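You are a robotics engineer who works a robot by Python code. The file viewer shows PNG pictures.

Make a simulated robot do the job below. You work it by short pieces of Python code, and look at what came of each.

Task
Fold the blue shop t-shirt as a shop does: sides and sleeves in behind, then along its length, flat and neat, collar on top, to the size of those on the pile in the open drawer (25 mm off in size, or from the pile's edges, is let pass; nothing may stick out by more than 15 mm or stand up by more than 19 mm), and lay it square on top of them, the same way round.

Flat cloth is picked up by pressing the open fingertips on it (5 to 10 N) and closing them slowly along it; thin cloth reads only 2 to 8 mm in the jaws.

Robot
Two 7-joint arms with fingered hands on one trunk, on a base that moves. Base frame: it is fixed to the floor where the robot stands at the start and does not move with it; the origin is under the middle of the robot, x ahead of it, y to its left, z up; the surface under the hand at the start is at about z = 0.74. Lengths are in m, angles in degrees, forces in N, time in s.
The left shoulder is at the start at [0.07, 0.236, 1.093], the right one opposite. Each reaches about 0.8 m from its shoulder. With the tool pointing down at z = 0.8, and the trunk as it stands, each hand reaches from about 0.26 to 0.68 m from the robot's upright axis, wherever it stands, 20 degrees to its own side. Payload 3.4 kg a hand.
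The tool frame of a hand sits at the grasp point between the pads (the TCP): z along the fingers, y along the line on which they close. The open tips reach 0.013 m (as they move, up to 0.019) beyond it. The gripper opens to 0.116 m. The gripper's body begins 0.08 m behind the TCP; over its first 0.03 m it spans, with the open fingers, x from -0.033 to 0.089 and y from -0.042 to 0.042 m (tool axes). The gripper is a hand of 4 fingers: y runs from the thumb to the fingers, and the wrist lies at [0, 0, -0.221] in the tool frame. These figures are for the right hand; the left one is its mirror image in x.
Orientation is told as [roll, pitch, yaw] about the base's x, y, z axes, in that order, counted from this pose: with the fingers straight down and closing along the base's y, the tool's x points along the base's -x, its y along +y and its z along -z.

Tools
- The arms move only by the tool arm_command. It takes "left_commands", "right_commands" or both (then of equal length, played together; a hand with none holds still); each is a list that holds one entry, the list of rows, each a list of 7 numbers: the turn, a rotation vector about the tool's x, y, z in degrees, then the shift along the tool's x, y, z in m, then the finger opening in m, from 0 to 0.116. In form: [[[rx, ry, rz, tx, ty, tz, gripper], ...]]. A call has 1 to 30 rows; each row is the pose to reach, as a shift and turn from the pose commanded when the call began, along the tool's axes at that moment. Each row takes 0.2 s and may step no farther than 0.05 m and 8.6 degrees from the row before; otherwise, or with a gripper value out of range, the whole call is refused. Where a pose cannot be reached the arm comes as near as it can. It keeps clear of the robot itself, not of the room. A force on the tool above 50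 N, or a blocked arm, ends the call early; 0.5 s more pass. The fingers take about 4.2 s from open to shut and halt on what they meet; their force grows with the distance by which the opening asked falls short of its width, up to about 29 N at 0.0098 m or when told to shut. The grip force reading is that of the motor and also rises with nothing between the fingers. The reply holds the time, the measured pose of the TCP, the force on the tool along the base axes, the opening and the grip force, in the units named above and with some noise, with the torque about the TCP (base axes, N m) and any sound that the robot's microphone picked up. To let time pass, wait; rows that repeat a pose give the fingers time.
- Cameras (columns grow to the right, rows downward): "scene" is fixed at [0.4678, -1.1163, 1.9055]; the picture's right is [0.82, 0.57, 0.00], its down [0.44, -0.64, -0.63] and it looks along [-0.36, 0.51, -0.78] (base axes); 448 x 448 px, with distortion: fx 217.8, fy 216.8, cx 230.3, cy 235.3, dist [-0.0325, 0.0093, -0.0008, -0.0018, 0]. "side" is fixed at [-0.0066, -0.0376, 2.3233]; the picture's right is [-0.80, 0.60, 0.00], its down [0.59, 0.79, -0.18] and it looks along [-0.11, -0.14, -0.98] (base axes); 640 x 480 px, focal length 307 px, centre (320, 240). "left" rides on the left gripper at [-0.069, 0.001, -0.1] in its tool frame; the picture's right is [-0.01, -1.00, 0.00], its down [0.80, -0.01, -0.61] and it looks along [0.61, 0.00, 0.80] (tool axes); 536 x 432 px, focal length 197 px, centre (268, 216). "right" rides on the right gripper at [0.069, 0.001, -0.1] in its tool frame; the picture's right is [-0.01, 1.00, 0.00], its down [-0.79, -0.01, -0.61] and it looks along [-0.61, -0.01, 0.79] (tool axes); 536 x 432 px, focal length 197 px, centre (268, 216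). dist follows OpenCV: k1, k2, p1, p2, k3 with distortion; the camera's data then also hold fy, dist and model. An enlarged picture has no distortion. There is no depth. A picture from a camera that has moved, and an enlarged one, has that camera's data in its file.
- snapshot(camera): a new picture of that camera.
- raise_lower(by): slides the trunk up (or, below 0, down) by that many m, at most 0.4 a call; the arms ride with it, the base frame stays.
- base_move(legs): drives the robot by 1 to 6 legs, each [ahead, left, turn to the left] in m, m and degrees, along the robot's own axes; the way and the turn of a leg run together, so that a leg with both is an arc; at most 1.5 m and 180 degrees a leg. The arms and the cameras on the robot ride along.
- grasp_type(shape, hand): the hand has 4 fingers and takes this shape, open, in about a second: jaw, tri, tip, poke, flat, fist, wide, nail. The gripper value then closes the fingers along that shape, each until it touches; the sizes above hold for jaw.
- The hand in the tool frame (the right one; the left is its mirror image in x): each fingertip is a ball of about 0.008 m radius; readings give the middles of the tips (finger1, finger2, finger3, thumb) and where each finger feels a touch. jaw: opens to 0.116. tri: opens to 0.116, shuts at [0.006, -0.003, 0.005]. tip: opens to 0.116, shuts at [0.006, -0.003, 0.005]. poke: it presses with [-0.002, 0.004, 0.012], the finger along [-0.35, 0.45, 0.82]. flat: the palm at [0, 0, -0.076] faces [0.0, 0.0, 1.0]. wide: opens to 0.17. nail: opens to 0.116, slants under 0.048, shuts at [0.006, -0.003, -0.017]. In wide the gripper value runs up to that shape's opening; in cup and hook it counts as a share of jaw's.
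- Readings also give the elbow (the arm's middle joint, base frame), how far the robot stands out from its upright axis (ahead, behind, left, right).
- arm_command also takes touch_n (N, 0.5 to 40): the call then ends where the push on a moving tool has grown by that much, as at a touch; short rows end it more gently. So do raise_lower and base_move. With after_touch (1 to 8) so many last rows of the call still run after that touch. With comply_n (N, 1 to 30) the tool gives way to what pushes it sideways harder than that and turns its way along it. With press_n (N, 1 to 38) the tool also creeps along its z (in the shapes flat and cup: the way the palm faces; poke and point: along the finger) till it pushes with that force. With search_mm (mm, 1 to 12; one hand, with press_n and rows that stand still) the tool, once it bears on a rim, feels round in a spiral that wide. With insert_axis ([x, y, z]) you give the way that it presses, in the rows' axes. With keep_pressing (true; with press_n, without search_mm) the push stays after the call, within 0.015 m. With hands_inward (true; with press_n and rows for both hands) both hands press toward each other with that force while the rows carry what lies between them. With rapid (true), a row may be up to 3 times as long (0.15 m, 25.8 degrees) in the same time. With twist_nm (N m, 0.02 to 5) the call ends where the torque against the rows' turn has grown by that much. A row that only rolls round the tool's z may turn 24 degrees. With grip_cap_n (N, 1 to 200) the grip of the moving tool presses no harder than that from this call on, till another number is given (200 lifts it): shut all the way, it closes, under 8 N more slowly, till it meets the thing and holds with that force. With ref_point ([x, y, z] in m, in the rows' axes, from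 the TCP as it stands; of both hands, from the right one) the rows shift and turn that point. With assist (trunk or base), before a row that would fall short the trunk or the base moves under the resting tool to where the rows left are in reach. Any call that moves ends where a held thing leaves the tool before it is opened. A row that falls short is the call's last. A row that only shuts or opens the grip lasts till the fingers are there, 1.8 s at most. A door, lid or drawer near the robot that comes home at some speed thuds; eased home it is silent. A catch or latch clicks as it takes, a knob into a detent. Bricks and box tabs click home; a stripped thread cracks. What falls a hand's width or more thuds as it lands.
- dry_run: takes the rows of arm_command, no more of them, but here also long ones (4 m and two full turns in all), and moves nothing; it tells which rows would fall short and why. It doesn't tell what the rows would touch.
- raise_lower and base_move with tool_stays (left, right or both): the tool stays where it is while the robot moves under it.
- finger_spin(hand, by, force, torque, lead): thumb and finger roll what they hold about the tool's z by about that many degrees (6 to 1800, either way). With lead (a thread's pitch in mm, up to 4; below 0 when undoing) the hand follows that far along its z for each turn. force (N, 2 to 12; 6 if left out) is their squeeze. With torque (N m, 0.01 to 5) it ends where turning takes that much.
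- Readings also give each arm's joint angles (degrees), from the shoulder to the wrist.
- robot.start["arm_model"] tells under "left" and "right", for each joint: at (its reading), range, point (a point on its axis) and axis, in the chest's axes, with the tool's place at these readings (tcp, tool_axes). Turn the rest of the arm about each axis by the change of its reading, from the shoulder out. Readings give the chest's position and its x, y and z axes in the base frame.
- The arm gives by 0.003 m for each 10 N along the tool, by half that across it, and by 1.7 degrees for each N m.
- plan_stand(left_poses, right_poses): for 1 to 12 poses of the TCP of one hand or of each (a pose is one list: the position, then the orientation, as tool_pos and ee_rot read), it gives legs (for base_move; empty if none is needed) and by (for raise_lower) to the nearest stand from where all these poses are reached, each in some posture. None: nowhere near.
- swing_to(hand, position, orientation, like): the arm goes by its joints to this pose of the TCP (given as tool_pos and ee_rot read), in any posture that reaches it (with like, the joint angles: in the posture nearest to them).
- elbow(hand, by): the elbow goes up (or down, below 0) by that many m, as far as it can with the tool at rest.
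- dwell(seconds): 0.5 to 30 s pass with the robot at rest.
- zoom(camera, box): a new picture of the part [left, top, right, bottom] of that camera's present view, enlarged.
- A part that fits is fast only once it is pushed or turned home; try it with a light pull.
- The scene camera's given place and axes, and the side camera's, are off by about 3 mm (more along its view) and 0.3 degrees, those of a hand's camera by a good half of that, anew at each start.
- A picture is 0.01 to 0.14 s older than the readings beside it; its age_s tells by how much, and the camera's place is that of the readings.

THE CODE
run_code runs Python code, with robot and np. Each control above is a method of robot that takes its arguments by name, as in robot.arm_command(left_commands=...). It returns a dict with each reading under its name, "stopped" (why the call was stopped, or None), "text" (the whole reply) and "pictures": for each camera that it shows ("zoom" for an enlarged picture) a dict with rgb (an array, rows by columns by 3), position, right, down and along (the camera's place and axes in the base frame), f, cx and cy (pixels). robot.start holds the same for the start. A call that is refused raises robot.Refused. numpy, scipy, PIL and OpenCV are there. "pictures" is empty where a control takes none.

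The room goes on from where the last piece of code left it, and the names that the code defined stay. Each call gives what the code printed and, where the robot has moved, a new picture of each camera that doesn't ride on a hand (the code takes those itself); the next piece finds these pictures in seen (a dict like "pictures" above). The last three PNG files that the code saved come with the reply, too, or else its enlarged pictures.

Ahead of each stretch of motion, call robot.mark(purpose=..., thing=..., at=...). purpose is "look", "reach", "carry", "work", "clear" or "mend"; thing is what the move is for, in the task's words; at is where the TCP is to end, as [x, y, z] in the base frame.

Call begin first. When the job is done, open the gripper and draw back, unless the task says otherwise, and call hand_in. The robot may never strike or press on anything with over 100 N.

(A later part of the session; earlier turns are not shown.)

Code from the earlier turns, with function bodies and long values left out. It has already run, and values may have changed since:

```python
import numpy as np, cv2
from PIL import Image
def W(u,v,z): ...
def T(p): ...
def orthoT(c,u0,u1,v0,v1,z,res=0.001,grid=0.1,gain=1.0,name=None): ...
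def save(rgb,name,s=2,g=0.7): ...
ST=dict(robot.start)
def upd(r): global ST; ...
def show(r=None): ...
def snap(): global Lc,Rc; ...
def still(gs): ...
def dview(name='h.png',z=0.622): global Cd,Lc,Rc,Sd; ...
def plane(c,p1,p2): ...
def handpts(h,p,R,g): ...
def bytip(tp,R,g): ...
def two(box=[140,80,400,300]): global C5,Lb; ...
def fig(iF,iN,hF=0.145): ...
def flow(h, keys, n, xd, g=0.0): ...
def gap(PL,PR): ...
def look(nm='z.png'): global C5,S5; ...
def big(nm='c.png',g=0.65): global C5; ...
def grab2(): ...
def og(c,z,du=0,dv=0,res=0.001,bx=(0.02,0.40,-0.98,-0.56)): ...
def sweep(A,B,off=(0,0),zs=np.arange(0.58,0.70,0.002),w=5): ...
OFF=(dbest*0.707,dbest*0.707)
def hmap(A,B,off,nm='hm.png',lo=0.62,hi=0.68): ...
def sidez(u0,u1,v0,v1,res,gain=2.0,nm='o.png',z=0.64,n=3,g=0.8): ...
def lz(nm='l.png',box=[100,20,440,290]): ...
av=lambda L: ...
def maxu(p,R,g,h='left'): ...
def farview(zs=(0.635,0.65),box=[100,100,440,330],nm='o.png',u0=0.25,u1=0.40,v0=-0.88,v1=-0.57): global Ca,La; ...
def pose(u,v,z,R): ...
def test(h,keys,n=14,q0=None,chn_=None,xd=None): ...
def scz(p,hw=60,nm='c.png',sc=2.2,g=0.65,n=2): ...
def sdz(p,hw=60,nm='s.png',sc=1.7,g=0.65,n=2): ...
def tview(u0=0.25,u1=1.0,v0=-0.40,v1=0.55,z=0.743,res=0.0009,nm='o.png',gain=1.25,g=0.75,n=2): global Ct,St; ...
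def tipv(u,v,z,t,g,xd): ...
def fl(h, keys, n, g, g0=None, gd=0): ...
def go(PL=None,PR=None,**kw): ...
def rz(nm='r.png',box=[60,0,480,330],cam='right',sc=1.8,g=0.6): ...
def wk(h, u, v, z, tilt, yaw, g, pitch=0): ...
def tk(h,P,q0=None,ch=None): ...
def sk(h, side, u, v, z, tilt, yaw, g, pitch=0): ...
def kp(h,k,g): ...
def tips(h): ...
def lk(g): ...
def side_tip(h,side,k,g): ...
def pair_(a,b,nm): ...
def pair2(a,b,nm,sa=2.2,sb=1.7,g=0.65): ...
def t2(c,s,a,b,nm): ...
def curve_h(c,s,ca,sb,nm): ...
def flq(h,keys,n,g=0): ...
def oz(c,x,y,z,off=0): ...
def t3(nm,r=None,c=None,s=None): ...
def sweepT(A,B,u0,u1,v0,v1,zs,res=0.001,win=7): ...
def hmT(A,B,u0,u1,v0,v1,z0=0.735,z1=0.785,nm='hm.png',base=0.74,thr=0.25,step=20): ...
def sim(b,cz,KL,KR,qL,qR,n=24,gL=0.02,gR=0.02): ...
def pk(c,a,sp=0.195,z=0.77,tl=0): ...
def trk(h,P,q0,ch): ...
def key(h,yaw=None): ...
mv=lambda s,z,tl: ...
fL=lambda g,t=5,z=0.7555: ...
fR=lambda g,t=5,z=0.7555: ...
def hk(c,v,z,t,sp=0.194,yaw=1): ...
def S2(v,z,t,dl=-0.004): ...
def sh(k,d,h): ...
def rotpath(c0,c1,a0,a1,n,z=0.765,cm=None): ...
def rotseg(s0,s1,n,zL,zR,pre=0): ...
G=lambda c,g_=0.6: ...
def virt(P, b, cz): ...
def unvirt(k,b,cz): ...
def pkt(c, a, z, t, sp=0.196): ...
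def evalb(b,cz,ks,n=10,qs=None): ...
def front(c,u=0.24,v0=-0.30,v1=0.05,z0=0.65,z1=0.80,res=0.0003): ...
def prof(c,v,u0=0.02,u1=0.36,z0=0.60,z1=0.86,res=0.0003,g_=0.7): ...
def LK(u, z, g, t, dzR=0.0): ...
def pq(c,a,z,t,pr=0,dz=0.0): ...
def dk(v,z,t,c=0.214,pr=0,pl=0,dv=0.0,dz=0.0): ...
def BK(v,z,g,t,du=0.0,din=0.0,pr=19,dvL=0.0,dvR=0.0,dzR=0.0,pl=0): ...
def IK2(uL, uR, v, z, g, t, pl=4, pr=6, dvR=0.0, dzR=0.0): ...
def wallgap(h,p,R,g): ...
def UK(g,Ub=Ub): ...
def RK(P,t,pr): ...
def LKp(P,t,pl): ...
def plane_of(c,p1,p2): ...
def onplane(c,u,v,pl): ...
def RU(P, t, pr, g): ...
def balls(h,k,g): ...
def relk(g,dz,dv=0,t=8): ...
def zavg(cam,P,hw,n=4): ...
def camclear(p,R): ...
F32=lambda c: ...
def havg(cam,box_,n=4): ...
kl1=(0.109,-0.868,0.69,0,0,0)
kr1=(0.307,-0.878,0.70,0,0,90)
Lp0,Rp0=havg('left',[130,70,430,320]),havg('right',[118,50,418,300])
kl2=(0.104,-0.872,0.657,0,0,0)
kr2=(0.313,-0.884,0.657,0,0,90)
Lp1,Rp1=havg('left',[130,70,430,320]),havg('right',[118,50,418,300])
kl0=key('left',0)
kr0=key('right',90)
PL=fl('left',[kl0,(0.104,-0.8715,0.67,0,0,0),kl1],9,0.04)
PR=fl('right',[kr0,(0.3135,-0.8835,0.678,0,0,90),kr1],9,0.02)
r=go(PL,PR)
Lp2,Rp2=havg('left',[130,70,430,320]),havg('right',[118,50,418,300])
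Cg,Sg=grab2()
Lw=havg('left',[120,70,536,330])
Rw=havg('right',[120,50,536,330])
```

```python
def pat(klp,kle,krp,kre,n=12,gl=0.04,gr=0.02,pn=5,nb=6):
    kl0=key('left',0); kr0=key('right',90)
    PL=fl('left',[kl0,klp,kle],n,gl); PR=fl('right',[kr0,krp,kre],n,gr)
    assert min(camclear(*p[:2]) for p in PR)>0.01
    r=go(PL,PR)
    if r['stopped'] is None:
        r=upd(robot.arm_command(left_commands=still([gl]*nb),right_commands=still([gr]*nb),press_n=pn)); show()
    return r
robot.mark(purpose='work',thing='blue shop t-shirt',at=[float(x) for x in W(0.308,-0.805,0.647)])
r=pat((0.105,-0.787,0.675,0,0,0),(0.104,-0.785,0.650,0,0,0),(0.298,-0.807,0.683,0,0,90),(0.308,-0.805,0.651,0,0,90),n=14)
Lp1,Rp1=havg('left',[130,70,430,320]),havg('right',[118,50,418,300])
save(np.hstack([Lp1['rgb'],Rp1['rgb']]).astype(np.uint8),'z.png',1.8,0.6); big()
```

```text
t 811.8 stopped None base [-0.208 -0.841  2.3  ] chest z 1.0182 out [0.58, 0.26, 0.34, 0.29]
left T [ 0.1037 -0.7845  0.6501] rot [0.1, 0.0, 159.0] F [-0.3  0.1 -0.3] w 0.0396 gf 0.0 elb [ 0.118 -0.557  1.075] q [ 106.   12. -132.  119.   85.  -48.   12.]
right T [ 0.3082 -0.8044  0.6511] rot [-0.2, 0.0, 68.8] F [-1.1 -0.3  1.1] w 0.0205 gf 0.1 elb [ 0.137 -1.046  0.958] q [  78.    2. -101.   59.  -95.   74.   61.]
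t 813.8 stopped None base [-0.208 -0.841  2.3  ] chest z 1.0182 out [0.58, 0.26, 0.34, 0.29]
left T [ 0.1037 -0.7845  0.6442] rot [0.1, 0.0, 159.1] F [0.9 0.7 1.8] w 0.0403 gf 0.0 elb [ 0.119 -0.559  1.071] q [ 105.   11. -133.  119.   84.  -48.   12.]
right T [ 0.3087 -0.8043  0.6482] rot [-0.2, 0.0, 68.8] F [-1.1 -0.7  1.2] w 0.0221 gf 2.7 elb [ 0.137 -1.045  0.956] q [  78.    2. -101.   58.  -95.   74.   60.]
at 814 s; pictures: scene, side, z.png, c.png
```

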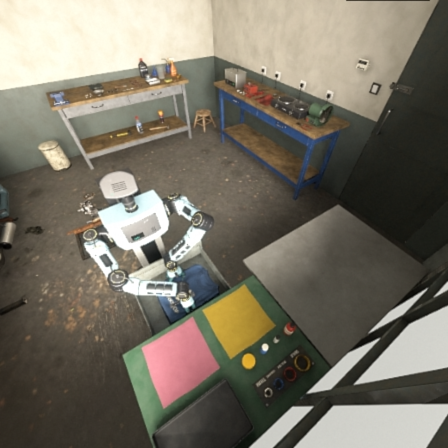

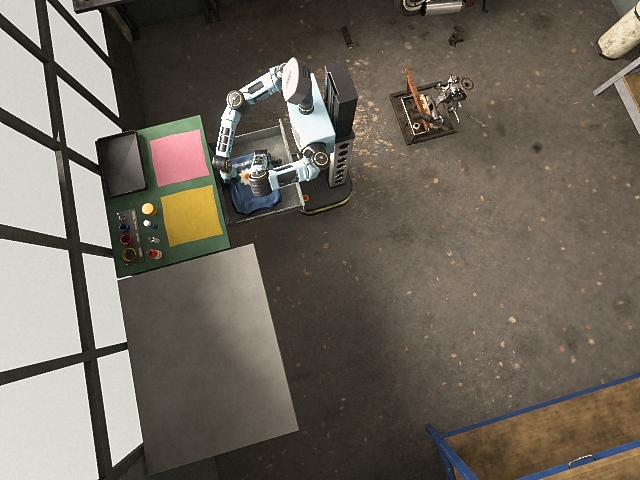

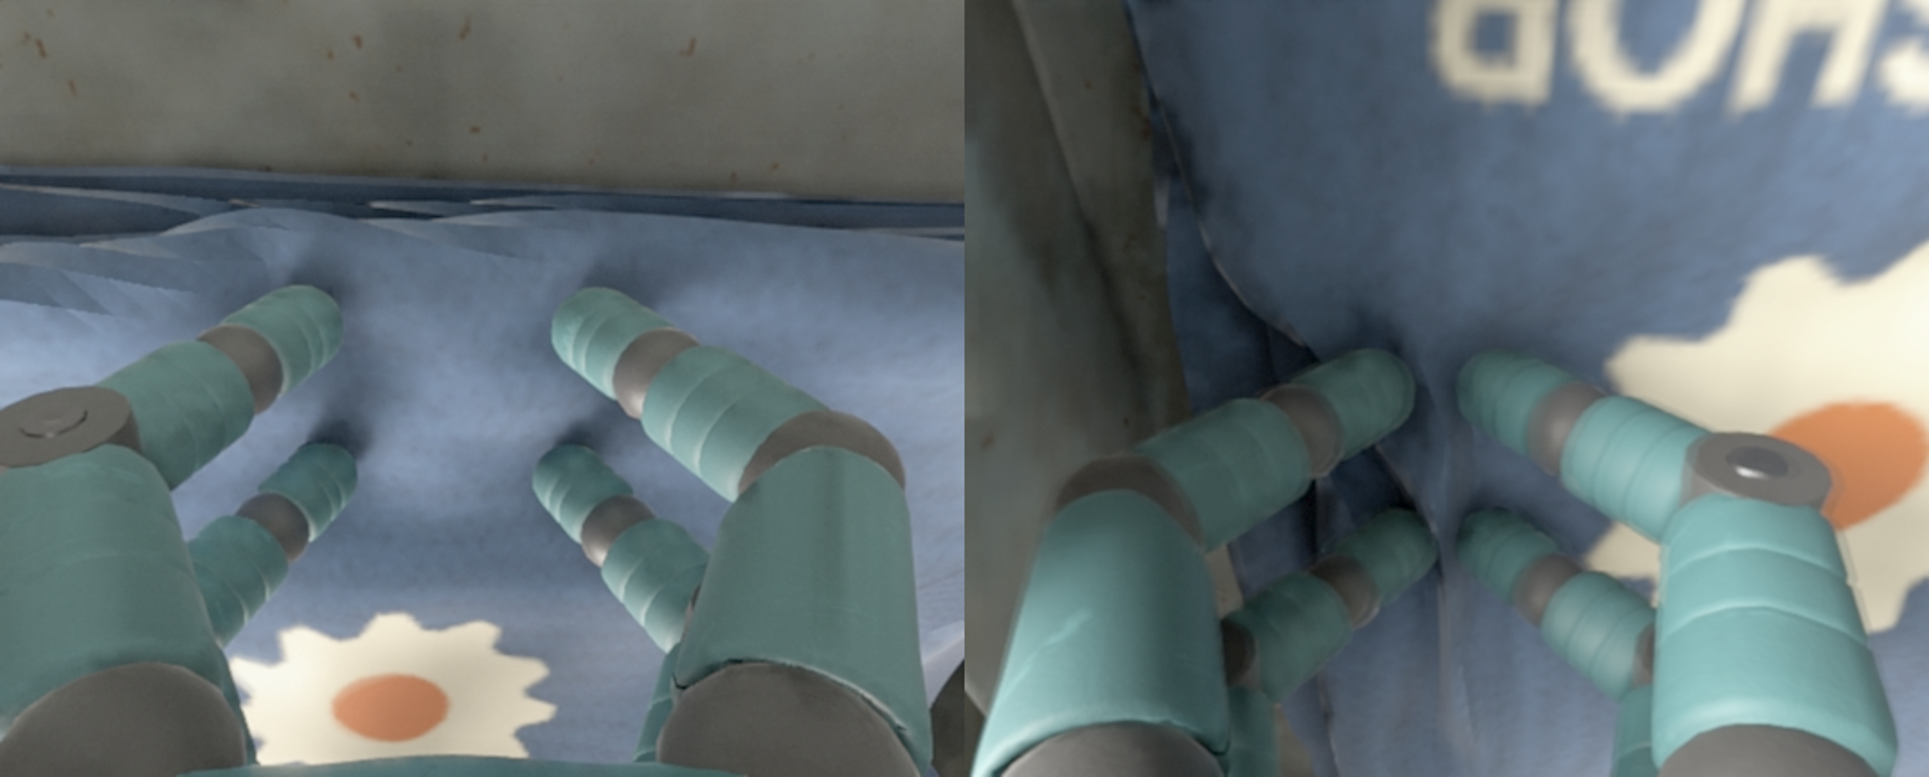

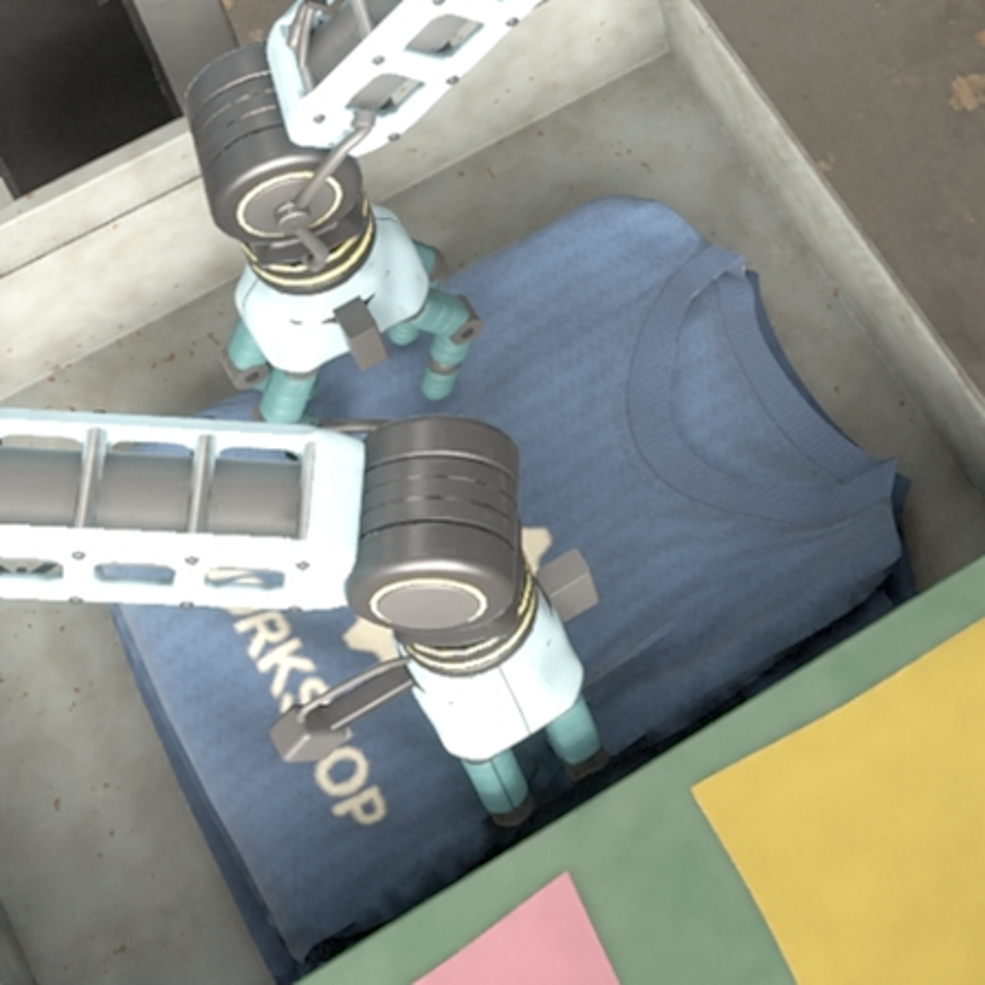

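```python
Rq=havg('right',[150,70,390,310]); 
im=np.clip(Rq['rgb']/150,0,1)**0.6*255
Image.fromarray(im.astype(np.uint8)).resize((1340,1080),Image.BICUBIC).save('z.png')
print(ST['right_fingertips'],ST.get('right_touch'))
dview(z=0.64)
```

```text
[[0.0192, 0.0178, 0.0055], [-0.0195, 0.0177, 0.0058], [-0.0195, -0.0175, 0.0047], [0.0194, -0.0183, 0.004]] None
at 814 s; pictures: z.png, h.png
```

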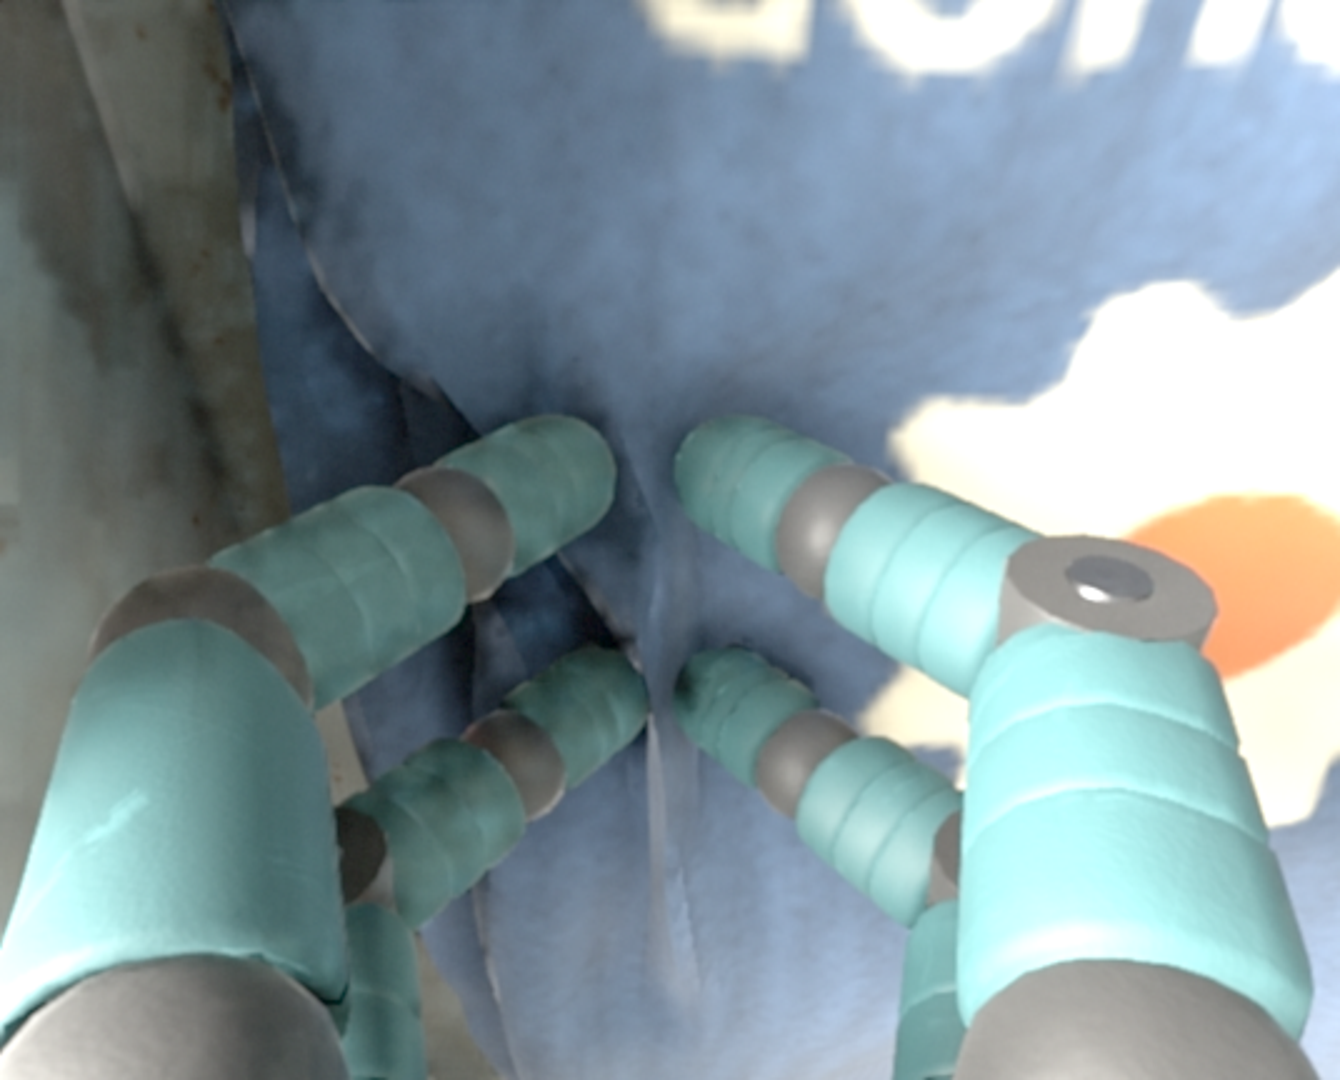

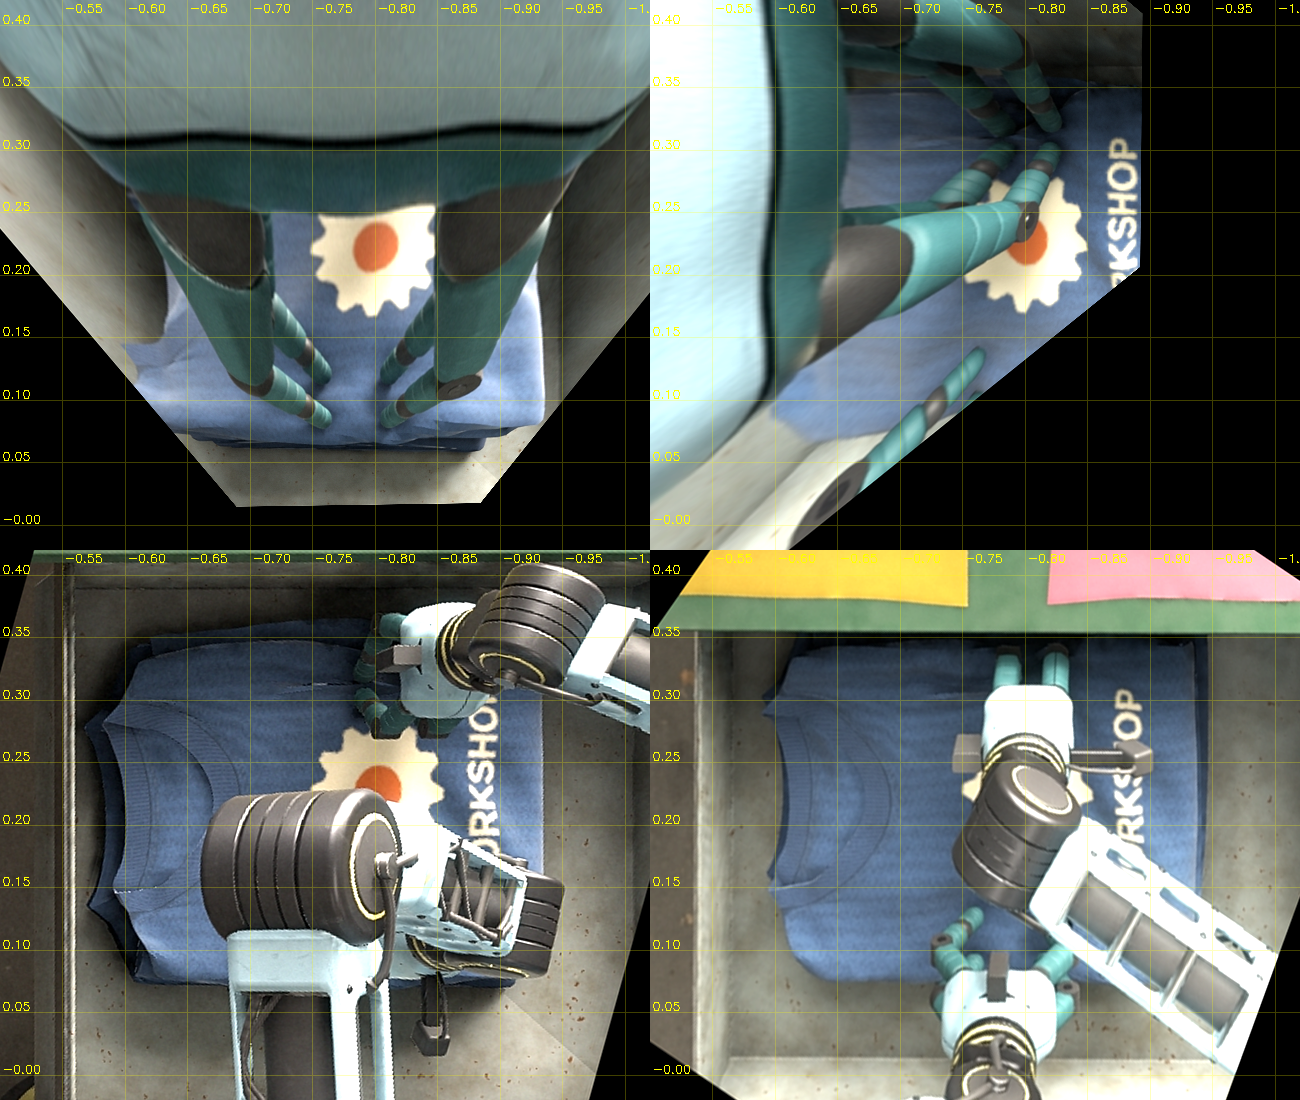

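```python
kl0=key('left',0); kr0=key('right',90)
gs=[0.024,0.027,0.030,0.033,0.036,0.036,0.036]; us=[0.3087,0.3095,0.311,0.313,0.315,0.315,0.315]
PR=[kp('right',(u,-0.8043,0.6485,0,0,90),g) for u,g in zip(us,gs)]
robot.mark(purpose='work',thing='blue shop t-shirt',at=[float(x) for x in PR[-1][0]])
r=go(None,PR)
Rq=havg('right',[150,70,390,310]); 
im=np.clip(Rq['rgb']/150,0,1)**0.6*255
Image.fromarray(im.astype(np.uint8)).resize((1340,1080),Image.BICUBIC).save('z.png')
print(ST['right_fingertips'],ST.get('right_touch'))
```

```text
t 816.9 stopped None base [-0.208 -0.841  2.3  ] chest z 1.0182 out [0.58, 0.26, 0.34, 0.29]
left T [ 0.1037 -0.7845  0.6443] rot [0.1, 0.0, 159.1] F [0.7 0.5 2.3] w 0.0393 gf 0.1 elb [ 0.119 -0.559  1.071] q [ 105.   11. -133.  119.   84.  -48.   12.]
right T [ 0.3148 -0.8042  0.6475] rot [-0.2, 0.0, 68.7] F [-0.6 -1.1  1.2] w 0.0244 gf 1.1 elb [ 0.137 -1.038  0.955] q [  78.    1. -101.   56.  -94.   74.   59.]
[[0.0191, 0.0185, 0.0039], [-0.0191, 0.0149, 0.0037], [-0.0186, -0.0149, 0.0032], [0.0187, -0.0197, 0.0038]] None
at 817 s; pictures: scene, side, z.png
```

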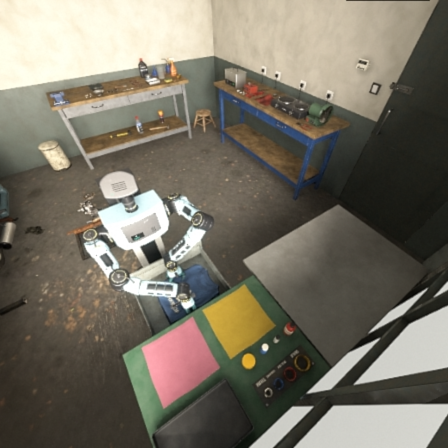

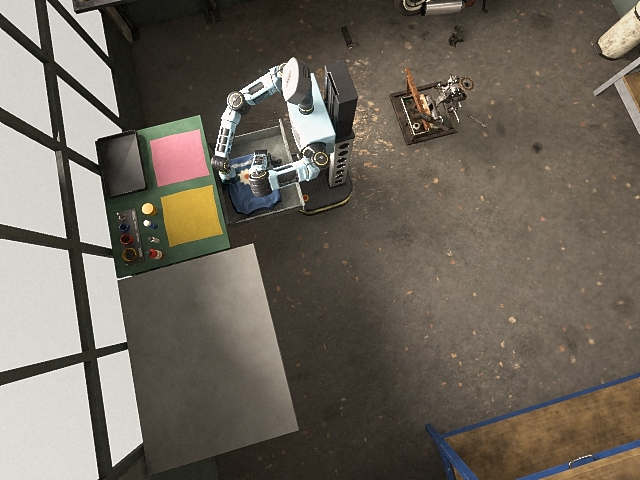

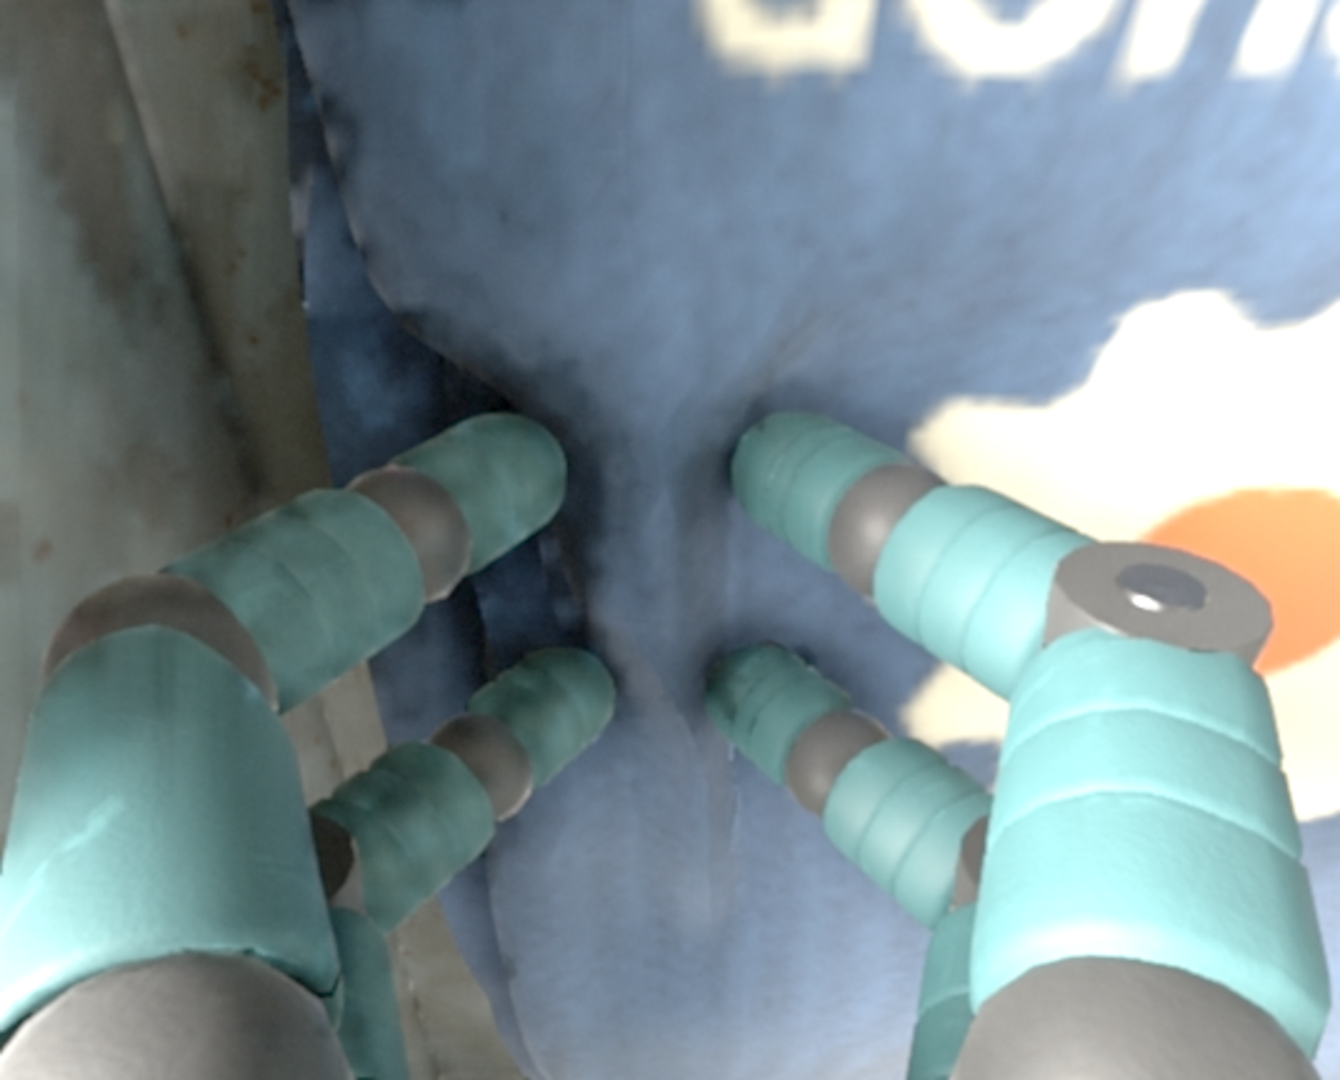

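```python
gs=[0.030,0.035,0.040,0.042,0.042,0.042,0.042,0.042,0.042,0.042]; zs_=[0.650,0.6505,0.651,0.6515,0.652,0.656,0.665,0.676,0.684,0.688]
us=[0.315,0.315,0.315,0.315,0.315,0.315,0.313,0.309,0.304,0.302]; vs_=[-0.8043]*7+[-0.80,-0.79,-0.78]
PR=[kp('right',(u,v,z,0,0,90),g) for u,v,z,g in zip(us,vs_,zs_,gs)]
zl=[0.6443]*5+[0.649,0.657,0.667,0.675,0.679]; vl=[-0.7845]*7+[-0.78,-0.77,-0.76]
PL=[kp('left',(0.1037,v,z,0,0,0),0.04) for v,z in zip(vl,zl)]
r=go(PL,PR)
Rq=havg('right',[120,30,420,330]); 
im=np.clip(Rq['rgb']/170,0,1)**0.6*255
Image.fromarray(im.astype(np.uint8)).resize((1340,1080),Image.BICUBIC).save('z.png')
Cg,Sg=grab2()
Image.fromarray(np.hstack([orthoT(G(c,0.7),0.02,0.40,-0.99,-0.55,0.64,res=0.00055,grid=0.05,gain=1.1) for c in (Cg,Sg)])).save('o.png')
hmap(Cg,Sg,OFF,nm='hm1.png');
```

```text
t 820.1 stopped None base [-0.208 -0.841  2.3  ] chest z 1.0182 out [0.58, 0.26, 0.37, 0.29]
left T [ 0.1038 -0.76    0.6787] rot [-0.2, 0.3, 158.5] F [ 0.2  0.2 -0.2] w 0.0396 gf 0.0 elb [ 0.106 -0.522  1.091] q [ 110.   19. -131.  125.   86.  -52.    8.]
right T [ 0.3021 -0.7799  0.6878] rot [0.4, 0.2, 68.7] F [ 0.9 -1.2  0.1] w 0.0409 gf 0.0 elb [ 0.139 -1.03   0.974] q [ 82.  -1. -99.  59. -93.  78.  62.]
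at 820 s; pictures: scene, side, z.png, o.png, hm1.png
```

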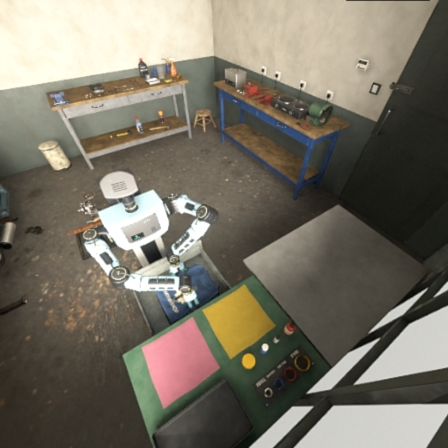

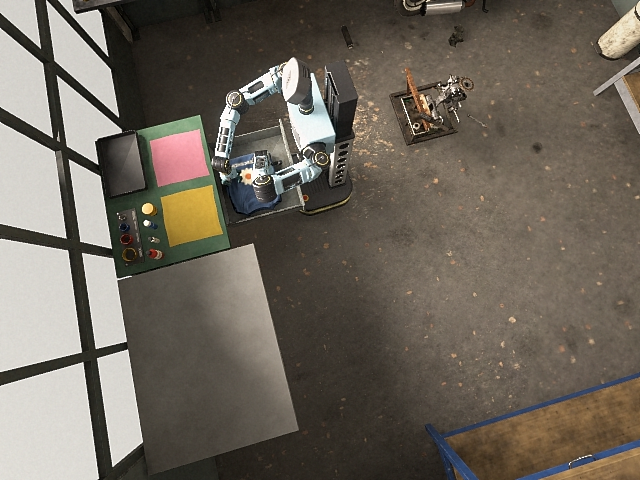

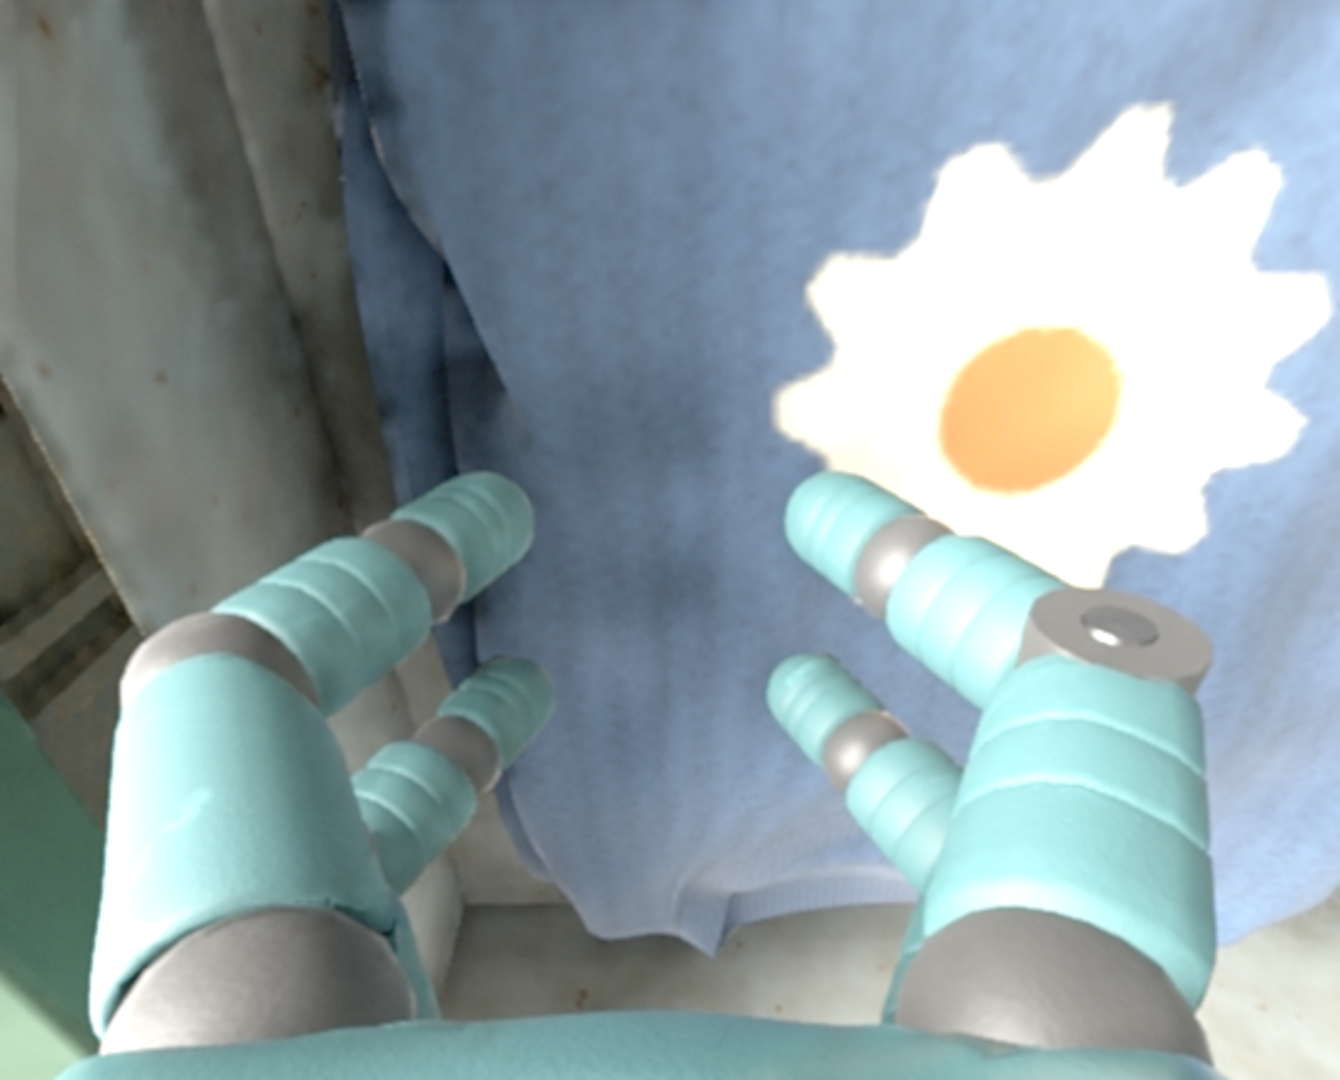

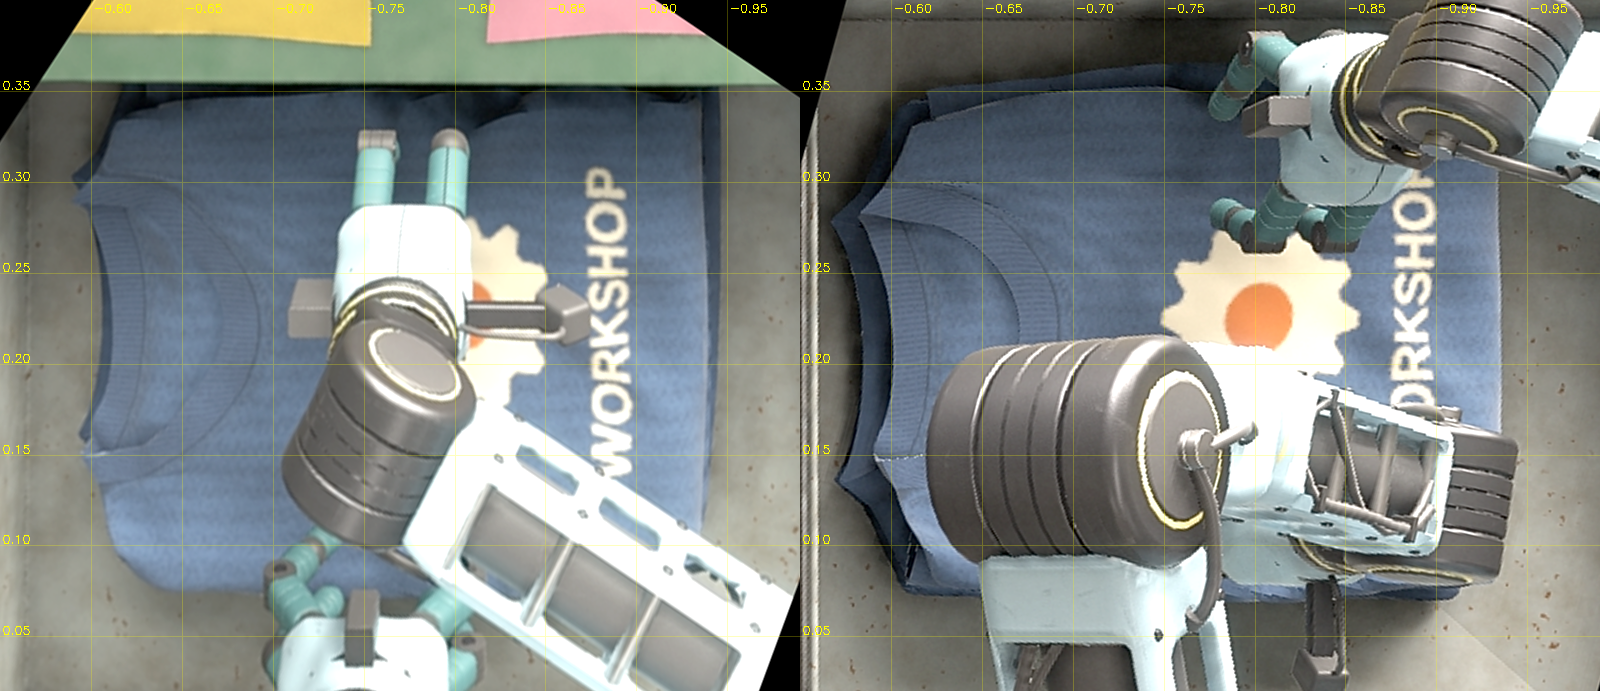

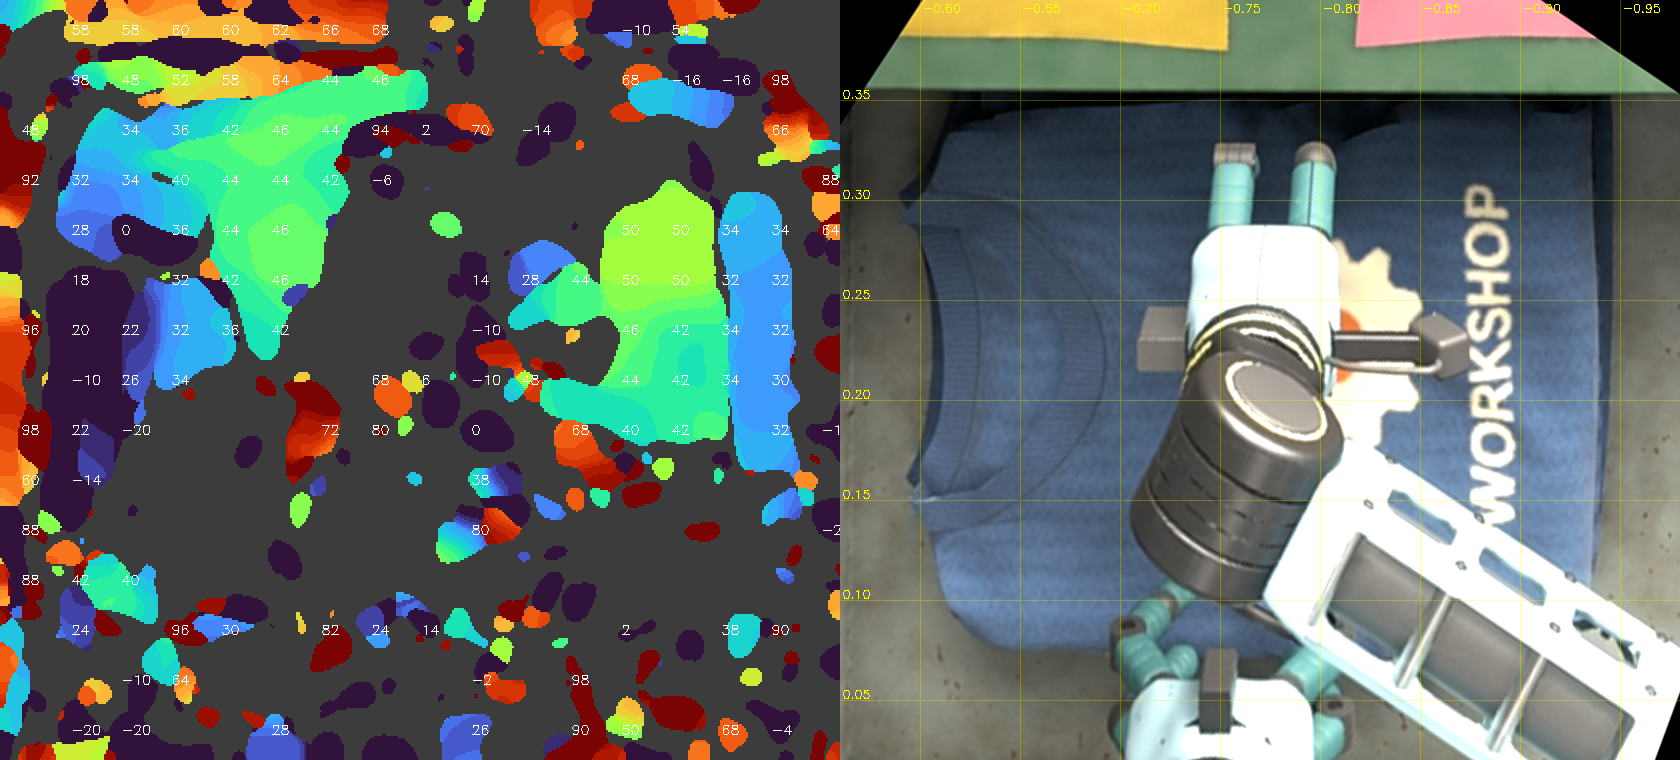

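```python
Lw=havg('left',[40,70,400,330]); Rw=havg('right',[120,0,536,330]); snap()
ims=[orthoT(G(dict(c,rgb=np.clip(np.asarray(c['rgb'],float)*g_,0,255)),0.7),0.24,0.40,-0.98,-0.56,0.63,res=0.0003,grid=0.01,gain=1.0) for c,g_ in ((Rw,1.3),(Sg,1.3))]
Image.fromarray(np.vstack(ims)).save('o.png')
print(np.round(T(Rw['position']),3),np.round(T(Lw['position']),3))
hmap(Cg,Lw,OFF,nm='hm1.png')
save(np.hstack([Lc['rgb'],Rc['rgb']]),'h.png',1.8,0.65)
```

```text
[ 0.303 -0.848  0.789] [ 0.035 -0.761  0.779]
at 820 s; pictures: o.png, hm1.png, h.png
```

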